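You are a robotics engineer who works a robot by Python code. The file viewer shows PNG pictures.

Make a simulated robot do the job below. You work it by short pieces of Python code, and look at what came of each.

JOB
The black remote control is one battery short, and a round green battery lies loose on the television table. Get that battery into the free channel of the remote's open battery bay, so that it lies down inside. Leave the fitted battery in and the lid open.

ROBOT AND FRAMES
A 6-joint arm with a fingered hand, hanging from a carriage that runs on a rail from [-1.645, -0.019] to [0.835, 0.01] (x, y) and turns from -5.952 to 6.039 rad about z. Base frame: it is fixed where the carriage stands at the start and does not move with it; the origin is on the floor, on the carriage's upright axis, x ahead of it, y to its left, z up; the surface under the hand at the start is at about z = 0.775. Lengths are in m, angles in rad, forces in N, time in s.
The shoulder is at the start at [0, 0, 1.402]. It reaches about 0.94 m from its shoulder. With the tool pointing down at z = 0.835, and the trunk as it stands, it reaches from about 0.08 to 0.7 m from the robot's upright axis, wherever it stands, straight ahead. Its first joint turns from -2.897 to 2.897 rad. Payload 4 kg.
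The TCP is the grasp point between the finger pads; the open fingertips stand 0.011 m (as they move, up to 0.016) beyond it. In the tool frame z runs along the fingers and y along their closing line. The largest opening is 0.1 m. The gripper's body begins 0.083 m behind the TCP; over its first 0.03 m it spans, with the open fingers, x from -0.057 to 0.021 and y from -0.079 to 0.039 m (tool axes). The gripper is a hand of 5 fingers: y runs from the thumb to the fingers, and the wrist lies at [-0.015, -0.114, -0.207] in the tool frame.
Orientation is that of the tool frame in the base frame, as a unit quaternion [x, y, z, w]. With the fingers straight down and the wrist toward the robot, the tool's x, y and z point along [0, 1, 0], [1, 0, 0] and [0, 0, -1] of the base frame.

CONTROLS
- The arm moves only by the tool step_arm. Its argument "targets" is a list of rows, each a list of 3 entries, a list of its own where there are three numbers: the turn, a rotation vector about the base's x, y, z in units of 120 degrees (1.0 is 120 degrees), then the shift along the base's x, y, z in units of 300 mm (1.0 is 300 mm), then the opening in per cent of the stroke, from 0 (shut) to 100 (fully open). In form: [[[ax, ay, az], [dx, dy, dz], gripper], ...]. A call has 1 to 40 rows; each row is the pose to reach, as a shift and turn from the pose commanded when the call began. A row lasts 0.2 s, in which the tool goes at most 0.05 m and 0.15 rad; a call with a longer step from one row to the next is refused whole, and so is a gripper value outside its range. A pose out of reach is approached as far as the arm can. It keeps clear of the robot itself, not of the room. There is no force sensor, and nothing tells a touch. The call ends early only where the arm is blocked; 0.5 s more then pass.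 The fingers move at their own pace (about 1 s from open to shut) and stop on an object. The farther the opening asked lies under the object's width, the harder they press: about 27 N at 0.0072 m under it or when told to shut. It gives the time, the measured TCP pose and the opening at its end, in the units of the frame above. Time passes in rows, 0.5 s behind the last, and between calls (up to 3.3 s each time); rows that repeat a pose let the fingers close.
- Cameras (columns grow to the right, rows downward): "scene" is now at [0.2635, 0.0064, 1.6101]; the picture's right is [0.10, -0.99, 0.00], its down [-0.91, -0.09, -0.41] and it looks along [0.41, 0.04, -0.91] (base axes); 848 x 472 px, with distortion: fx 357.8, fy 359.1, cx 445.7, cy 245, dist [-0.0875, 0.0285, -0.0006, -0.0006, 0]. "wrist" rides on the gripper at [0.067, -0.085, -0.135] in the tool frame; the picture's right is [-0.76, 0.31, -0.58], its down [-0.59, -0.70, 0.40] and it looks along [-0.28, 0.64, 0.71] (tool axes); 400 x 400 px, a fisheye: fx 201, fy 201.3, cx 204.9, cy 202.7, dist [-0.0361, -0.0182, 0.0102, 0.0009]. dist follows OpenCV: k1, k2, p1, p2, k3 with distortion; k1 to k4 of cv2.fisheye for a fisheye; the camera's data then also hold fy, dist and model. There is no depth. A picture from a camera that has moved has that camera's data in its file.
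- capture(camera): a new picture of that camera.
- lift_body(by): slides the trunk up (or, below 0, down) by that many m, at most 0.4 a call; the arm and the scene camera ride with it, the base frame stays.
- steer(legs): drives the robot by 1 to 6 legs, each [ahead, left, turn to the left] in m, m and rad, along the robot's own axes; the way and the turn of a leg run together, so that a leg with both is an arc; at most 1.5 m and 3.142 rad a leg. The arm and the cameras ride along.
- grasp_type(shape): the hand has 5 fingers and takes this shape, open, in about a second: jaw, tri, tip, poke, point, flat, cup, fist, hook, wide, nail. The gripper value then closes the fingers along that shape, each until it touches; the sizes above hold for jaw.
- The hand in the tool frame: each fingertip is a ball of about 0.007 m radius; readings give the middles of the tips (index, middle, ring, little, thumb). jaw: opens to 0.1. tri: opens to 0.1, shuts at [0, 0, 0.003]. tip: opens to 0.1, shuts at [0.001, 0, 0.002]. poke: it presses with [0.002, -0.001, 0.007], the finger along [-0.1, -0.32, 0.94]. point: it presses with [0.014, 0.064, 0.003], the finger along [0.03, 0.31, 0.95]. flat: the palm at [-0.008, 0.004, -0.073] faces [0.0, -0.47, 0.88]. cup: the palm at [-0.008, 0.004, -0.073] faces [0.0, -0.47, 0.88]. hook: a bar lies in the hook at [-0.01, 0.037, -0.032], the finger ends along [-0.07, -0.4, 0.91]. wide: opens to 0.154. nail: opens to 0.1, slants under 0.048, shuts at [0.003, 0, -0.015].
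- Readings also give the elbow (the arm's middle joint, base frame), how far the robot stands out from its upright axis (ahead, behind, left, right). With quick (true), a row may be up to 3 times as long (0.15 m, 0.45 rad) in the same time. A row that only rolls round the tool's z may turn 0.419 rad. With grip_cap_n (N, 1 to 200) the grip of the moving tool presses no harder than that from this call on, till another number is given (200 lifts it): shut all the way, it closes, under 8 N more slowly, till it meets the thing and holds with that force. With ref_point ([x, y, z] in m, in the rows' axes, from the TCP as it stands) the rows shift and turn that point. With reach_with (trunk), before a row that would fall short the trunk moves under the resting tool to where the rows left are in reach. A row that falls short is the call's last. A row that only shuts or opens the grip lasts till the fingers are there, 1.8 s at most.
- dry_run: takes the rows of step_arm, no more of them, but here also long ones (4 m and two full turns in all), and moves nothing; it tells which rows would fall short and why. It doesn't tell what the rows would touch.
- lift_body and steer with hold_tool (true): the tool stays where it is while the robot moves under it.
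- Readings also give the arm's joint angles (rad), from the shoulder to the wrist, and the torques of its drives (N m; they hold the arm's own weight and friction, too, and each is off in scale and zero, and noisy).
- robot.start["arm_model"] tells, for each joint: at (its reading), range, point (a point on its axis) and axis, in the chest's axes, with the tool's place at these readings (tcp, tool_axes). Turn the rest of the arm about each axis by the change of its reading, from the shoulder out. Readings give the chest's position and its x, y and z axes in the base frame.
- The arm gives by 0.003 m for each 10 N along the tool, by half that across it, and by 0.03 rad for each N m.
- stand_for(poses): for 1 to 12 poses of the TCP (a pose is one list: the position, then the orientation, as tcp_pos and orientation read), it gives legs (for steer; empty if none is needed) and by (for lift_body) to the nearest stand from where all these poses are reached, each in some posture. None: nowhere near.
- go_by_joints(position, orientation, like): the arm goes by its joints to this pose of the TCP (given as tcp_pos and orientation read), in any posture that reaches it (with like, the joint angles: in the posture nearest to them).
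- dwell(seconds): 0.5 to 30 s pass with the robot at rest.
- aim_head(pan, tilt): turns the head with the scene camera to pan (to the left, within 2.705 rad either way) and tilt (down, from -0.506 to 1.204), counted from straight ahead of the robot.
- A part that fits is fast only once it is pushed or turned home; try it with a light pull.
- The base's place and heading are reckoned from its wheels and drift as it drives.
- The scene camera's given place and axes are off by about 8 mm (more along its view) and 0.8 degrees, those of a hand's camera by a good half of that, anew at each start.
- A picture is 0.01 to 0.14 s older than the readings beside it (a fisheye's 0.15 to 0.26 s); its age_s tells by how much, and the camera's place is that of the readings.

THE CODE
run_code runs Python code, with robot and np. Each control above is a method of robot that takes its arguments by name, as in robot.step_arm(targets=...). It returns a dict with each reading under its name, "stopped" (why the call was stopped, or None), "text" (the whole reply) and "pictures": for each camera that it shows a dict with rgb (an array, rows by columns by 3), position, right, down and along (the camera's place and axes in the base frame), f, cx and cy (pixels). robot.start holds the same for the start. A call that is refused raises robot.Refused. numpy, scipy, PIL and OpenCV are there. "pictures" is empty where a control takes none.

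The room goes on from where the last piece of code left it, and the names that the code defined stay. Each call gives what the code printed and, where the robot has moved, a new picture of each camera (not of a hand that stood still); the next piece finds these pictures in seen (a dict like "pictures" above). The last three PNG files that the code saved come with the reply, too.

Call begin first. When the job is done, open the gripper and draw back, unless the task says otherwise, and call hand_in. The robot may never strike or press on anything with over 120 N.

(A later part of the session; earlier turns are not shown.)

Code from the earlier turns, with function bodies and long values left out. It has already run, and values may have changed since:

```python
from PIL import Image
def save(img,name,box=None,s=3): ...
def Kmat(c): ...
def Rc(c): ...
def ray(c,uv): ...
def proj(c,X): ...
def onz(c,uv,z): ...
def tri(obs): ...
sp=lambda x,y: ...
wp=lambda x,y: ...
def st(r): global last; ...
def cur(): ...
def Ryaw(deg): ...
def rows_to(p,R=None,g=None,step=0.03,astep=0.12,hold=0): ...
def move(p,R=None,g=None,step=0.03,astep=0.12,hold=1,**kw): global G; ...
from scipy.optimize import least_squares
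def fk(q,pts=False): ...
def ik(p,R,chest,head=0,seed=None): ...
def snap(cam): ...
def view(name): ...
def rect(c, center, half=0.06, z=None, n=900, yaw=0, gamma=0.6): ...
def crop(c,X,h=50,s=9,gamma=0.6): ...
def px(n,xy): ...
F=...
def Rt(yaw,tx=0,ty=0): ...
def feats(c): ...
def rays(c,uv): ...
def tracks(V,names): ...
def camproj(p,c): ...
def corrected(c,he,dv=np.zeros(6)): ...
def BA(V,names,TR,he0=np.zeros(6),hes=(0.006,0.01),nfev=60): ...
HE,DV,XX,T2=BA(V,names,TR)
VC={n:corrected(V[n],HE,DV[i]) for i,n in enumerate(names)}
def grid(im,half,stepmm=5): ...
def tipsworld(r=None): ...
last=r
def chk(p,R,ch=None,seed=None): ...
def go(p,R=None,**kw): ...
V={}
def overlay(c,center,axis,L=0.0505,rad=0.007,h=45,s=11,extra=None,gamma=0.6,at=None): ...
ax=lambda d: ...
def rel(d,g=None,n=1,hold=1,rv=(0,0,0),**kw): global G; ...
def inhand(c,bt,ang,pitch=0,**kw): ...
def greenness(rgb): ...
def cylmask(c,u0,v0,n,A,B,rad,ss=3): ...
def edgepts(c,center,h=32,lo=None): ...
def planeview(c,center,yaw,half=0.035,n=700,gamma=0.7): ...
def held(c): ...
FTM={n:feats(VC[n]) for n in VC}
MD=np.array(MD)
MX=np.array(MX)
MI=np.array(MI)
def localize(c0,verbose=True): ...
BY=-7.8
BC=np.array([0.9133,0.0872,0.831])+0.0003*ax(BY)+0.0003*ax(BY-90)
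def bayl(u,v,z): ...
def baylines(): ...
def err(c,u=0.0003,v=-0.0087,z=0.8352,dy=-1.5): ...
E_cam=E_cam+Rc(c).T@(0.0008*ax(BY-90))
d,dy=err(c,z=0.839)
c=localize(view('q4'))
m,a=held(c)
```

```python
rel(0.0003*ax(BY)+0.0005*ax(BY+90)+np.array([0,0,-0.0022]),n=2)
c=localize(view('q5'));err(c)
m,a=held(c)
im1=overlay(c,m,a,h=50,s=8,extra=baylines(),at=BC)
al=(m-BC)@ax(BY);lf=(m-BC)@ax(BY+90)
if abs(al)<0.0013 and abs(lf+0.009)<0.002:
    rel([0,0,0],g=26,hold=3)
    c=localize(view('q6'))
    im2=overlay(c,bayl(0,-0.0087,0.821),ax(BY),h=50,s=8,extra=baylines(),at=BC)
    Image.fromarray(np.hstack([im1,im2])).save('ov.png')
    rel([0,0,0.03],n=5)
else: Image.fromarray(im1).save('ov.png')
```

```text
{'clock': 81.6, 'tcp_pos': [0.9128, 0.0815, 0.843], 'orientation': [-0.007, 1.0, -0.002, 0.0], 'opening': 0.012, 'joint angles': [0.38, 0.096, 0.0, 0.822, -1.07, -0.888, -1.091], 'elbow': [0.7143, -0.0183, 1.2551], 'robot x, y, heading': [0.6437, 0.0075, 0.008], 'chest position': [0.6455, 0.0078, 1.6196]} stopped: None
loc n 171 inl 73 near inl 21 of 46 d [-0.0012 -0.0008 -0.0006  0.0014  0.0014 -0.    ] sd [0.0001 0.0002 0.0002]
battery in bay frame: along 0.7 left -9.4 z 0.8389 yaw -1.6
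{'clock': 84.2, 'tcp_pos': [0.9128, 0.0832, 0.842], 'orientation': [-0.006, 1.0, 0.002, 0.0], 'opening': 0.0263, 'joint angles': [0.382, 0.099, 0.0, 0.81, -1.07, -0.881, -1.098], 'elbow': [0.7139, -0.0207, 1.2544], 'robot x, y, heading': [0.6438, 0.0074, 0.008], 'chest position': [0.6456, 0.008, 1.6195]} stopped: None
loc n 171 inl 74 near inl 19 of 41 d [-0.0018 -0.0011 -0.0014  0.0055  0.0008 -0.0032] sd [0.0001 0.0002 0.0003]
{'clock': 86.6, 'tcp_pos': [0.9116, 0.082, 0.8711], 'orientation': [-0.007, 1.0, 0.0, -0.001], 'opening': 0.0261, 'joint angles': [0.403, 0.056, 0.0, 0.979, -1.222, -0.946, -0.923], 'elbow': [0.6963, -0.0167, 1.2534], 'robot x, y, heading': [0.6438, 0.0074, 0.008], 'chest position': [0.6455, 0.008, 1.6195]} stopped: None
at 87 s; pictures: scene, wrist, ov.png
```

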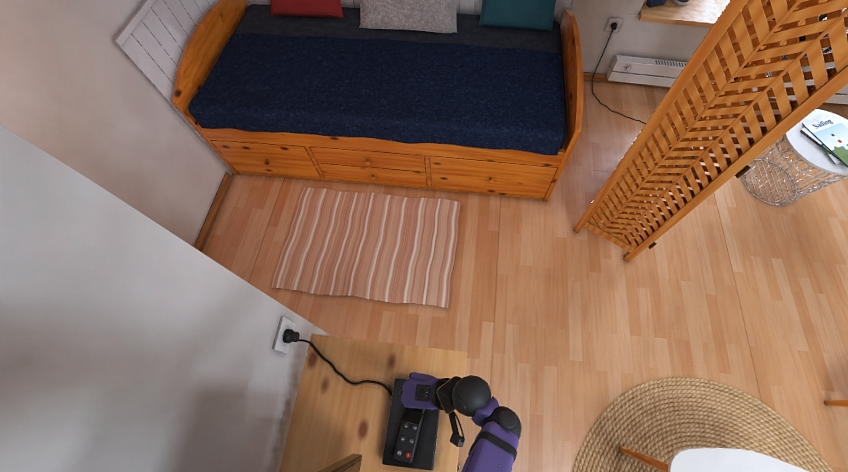

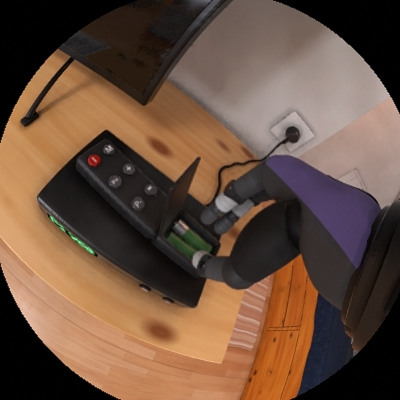

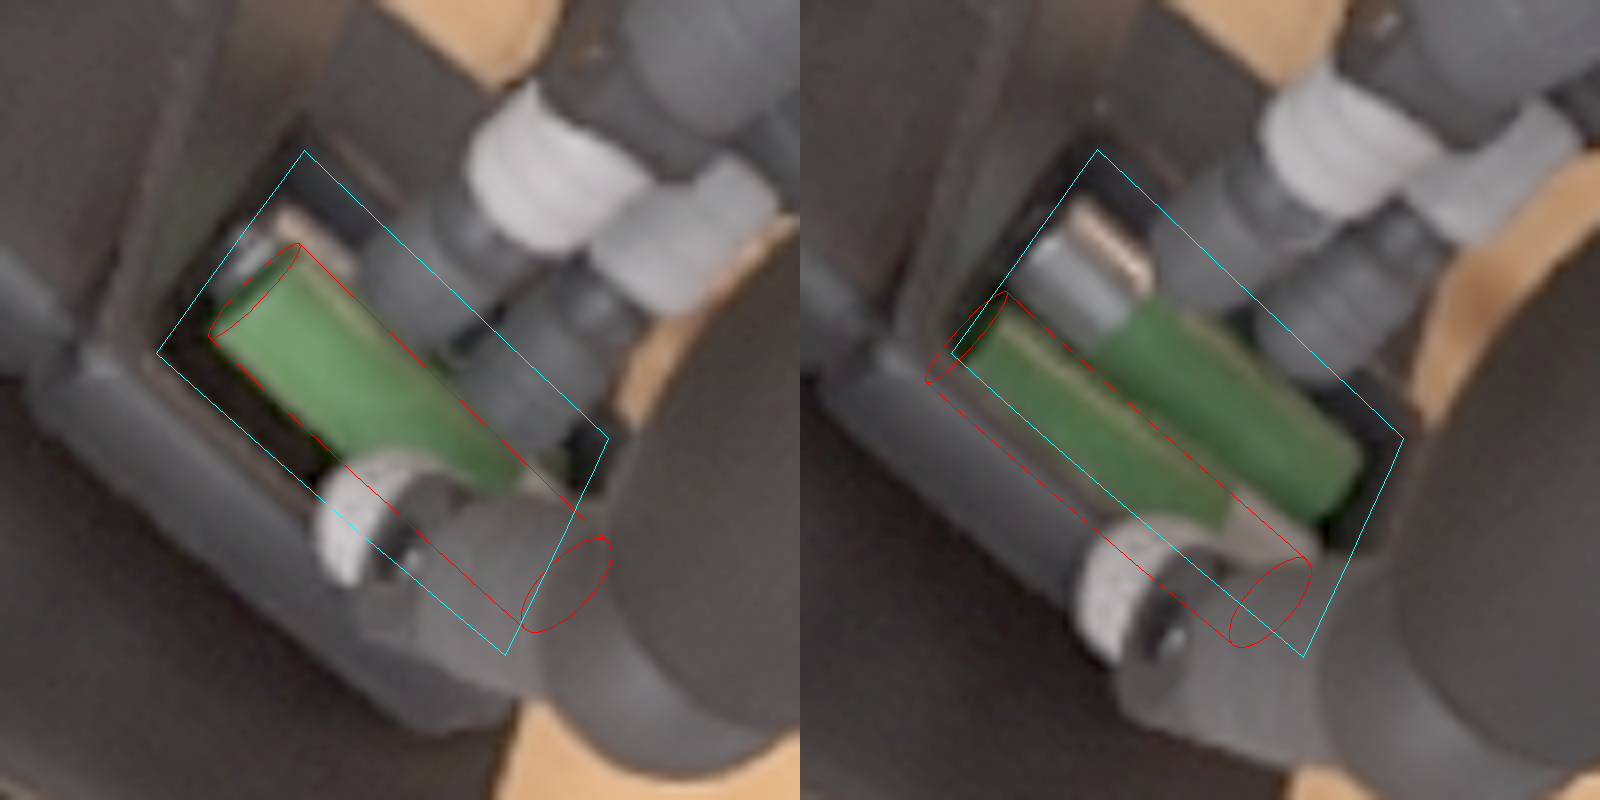

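```python
go([0.95,0.085,0.915],Ryaw(85),step=0.015,astep=0.06)
go([0.985,0.15,0.915],Ryaw(80),step=0.02)
ca=localize(view('r1'))
go([0.985,0.07,0.915],Ryaw(78),step=0.02)
cb=localize(view('r2'))
go([0.99,0.03,0.93],Ryaw(20),step=0.02)
cc=localize(view('r3'))
Image.fromarray(np.hstack([grid(rect(c,bayl(0,0,0.821),0.04,n=560,yaw=BY,gamma=0.6),0.04) for c in (ca,cb,cc)])).save('top.png')
Image.fromarray(np.hstack([crop(c,BC,50,6)[0] for c in (ca,cb,cc)])).save('ov.png')
```

```text
{'clock': 87.9, 'tcp_pos': [0.9514, 0.0852, 0.9152], 'orientation': [0.04, 0.999, -0.001, 0.0], 'opening': 0.0261, 'joint angles': [0.363, 0.084, 0.0, 1.121, -1.346, -0.939, -0.62], 'elbow': [0.7093, -0.0183, 1.2512], 'robot x, y, heading': [0.6437, 0.0074, 0.008], 'chest position': [0.6456, 0.008, 1.6195]} stopped: None
{'clock': 89.3, 'tcp_pos': [0.9848, 0.1499, 0.9143], 'orientation': [0.089, 0.996, 0.0, 0.001], 'opening': 0.0261, 'joint angles': [0.133, 0.096, 0.0, 1.122, -1.103, -0.833, -0.539], 'elbow': [0.7175, -0.0002, 1.2547], 'robot x, y, heading': [0.6437, 0.0075, 0.008], 'chest position': [0.6456, 0.0079, 1.6195]} stopped: None
loc n 226 inl 99 near inl 23 of 67 d [ 0.0009 -0.0007 -0.0011  0.0025  0.0004  0.0011] sd [0.0002 0.0002 0.0002]
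{'clock': 91.2, 'tcp_pos': [0.9836, 0.0711, 0.9158], 'orientation': [0.103, 0.995, 0.002, 0.001], 'opening': 0.0261, 'joint angles': [0.386, 0.126, 0.0, 1.073, -1.258, -0.894, -0.614], 'elbow': [0.7208, -0.0247, 1.2569], 'robot x, y, heading': [0.6437, 0.0074, 0.008], 'chest position': [0.6456, 0.008, 1.6195]} stopped: None
loc n 207 inl 96 near inl 26 of 65 d [ 0.0005 -0.0015  0.      0.0013 -0.     -0.0011] sd [0.0002 0.0002 0.0003]
{'clock': 94.0, 'tcp_pos': [0.9911, 0.0277, 0.9295], 'orientation': [0.575, 0.818, -0.002, -0.001], 'opening': 0.0261, 'joint angles': [0.278, -0.255, 0.0, 1.581, -0.476, -0.721, -0.188], 'elbow': [0.5909, 0.0239, 1.2542], 'robot x, y, heading': [0.6438, 0.0075, 0.008], 'chest position': [0.6456, 0.0079, 1.6195]} stopped: None
loc n 263 inl 111 near inl 8 of 40 d [-0.0001 -0.0017  0.0019  0.0018  0.0018  0.0014] sd [0.0001 0.0002 0.0003]
at 94 s; pictures: scene, wrist, top.png, ov.png
```

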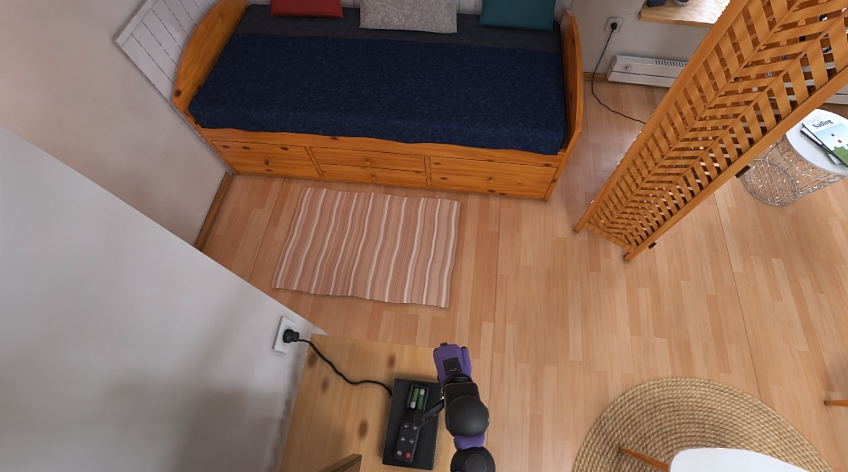

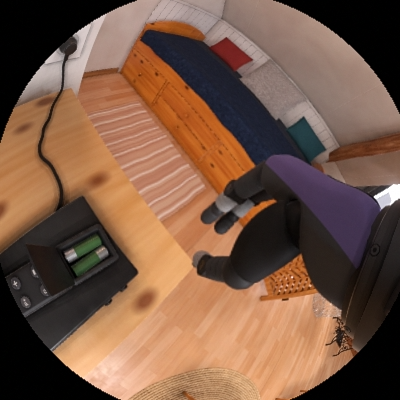

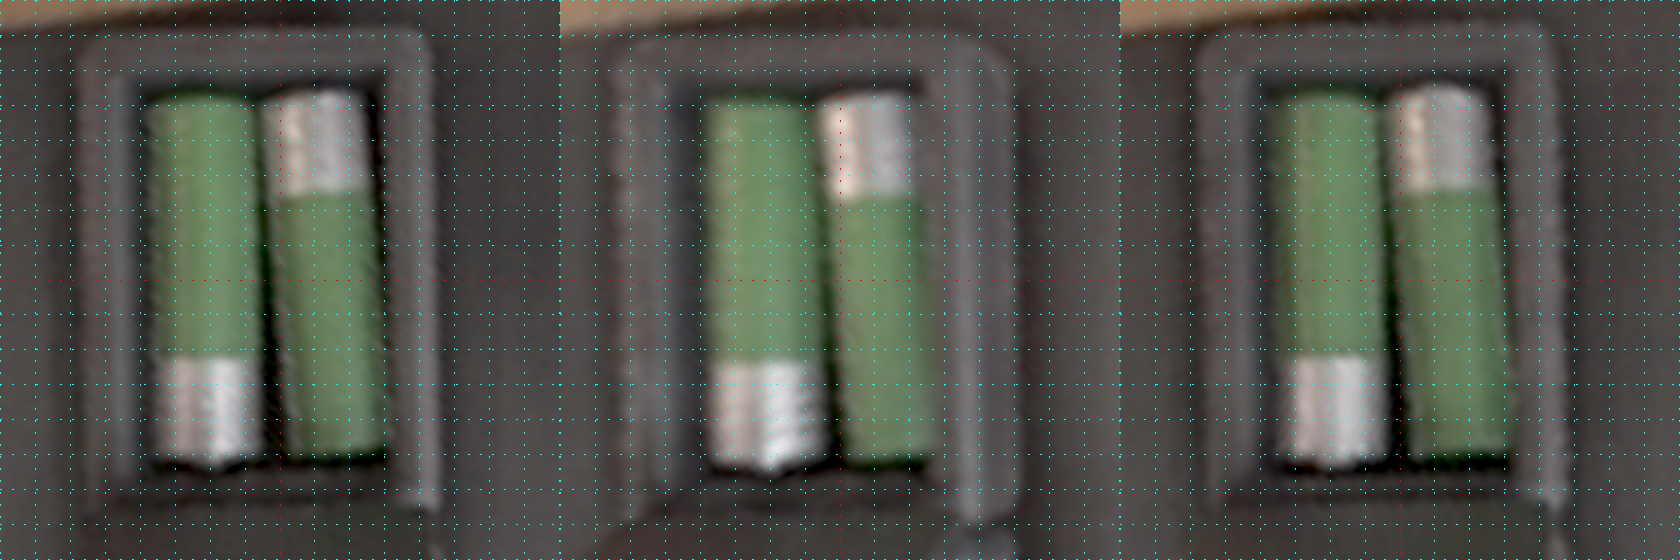

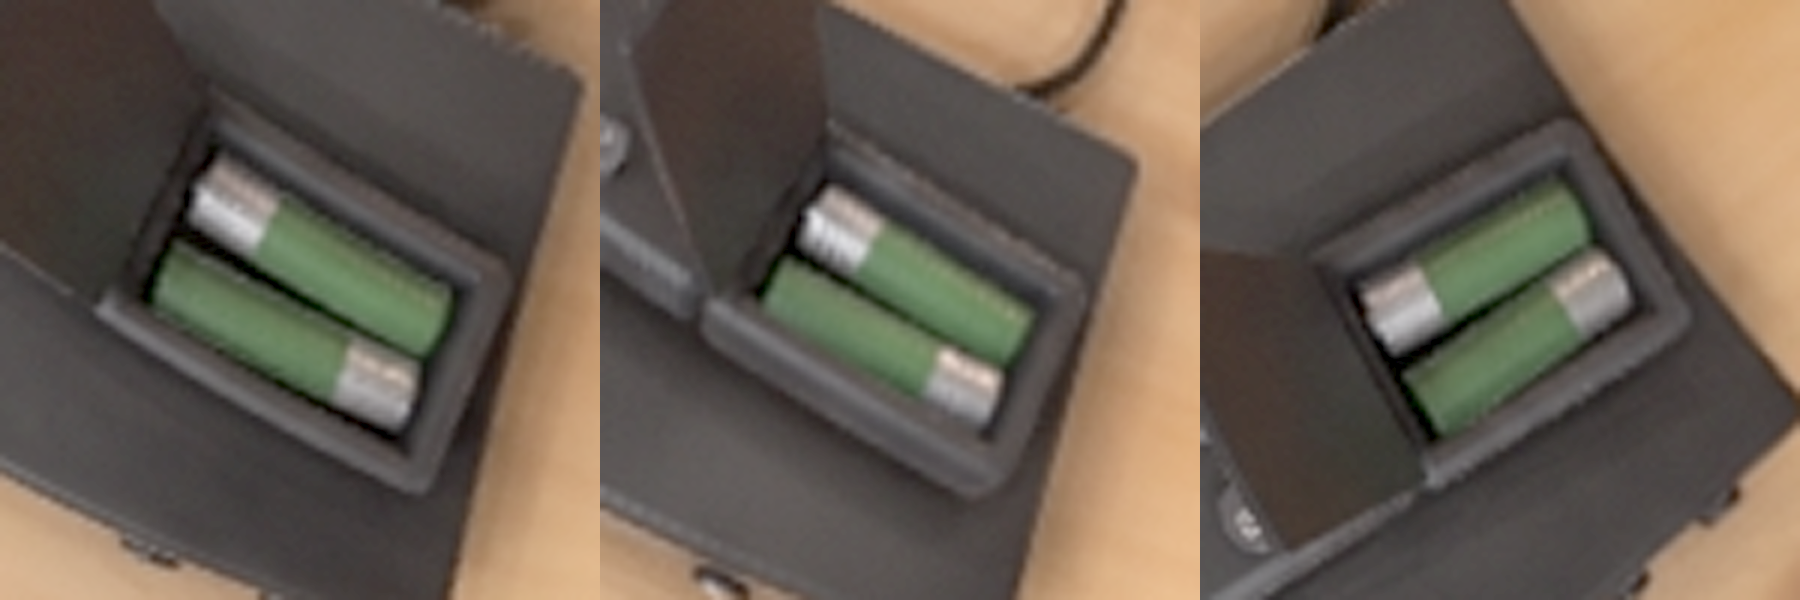

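```python
go([1.0,0.0,1.02],Ryaw(15),step=0.02)
rel([0,0,0],g=100,hold=2)
robot.dwell(seconds=2)
c=localize(view('z'))
Image.fromarray(crop(c,BC,50,8)[0]).save('ov.png')
```

```text
{'clock': 95.9, 'tcp_pos': [0.9996, -0.0007, 1.0215], 'orientation': [0.609, 0.793, 0.001, 0.0], 'opening': 0.0261, 'joint angles': [0.41, -0.271, 0.0, 1.883, -0.705, -0.955, 0.045], 'elbow': [0.5902, 0.0348, 1.2518], 'robot x, y, heading': [0.6438, 0.0075, 0.008], 'chest position': [0.6456, 0.008, 1.6195]} stopped: None
{'clock': 97.2, 'tcp_pos': [0.9996, -0.0005, 1.0212], 'orientation': [0.609, 0.793, 0.001, 0.0], 'opening': 0.1, 'joint angles': [0.41, -0.271, 0.0, 1.881, -0.703, -0.955, 0.045], 'elbow': [0.5902, 0.0348, 1.2518], 'robot x, y, heading': [0.6437, 0.0074, 0.008], 'chest position': [0.6455, 0.0079, 1.6195]} stopped: None
loc n 287 inl 114 near inl 11 of 40 d [-0.0008 -0.0019  0.0014 -0.0006  0.0013  0.0001] sd [0.0002 0.0003 0.0005]
at 100 s; pictures: scene, wrist, ov.png
```

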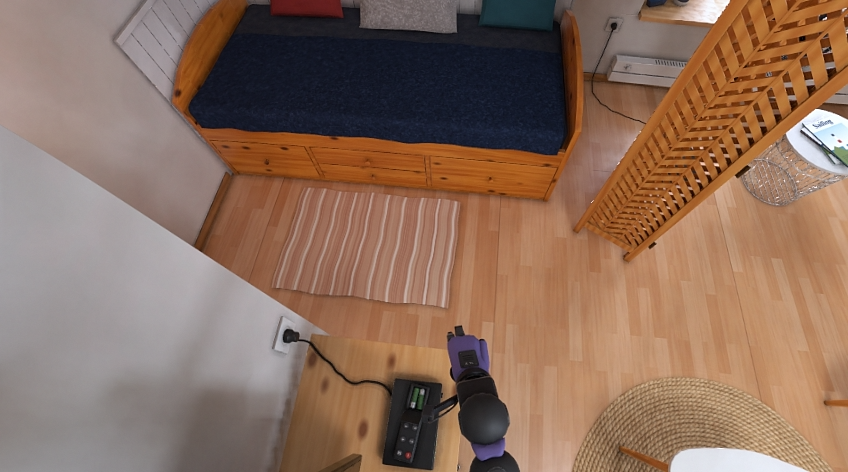

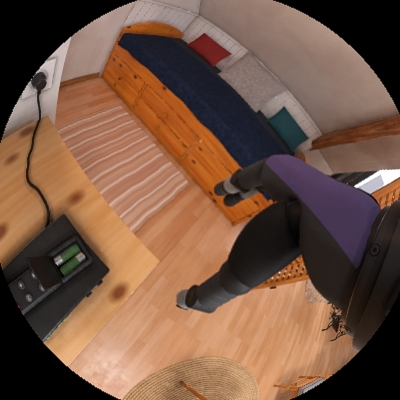

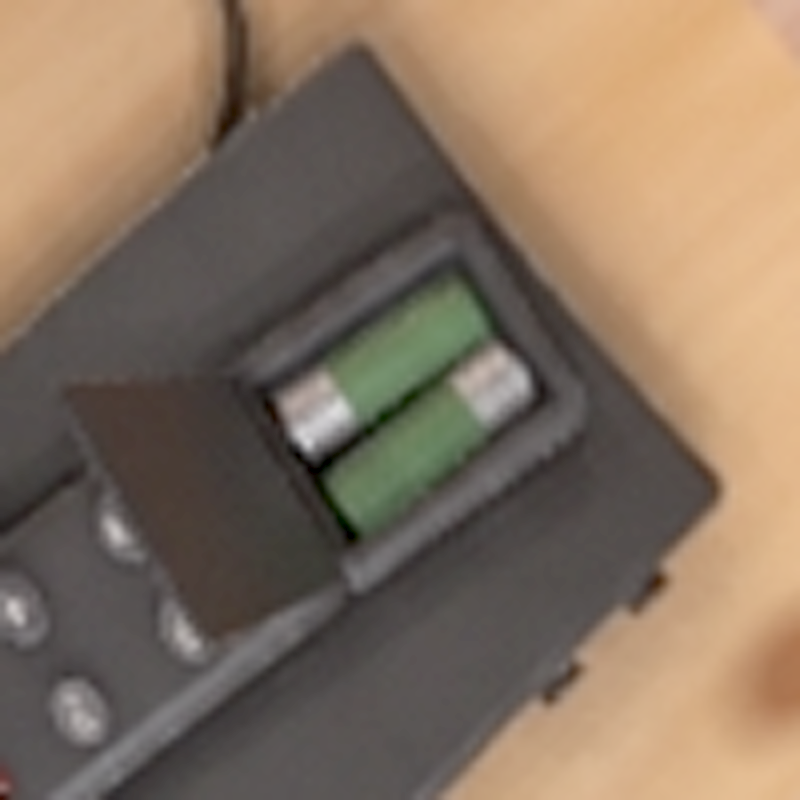

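Request:
hand_in()

```text
Handed in.
```

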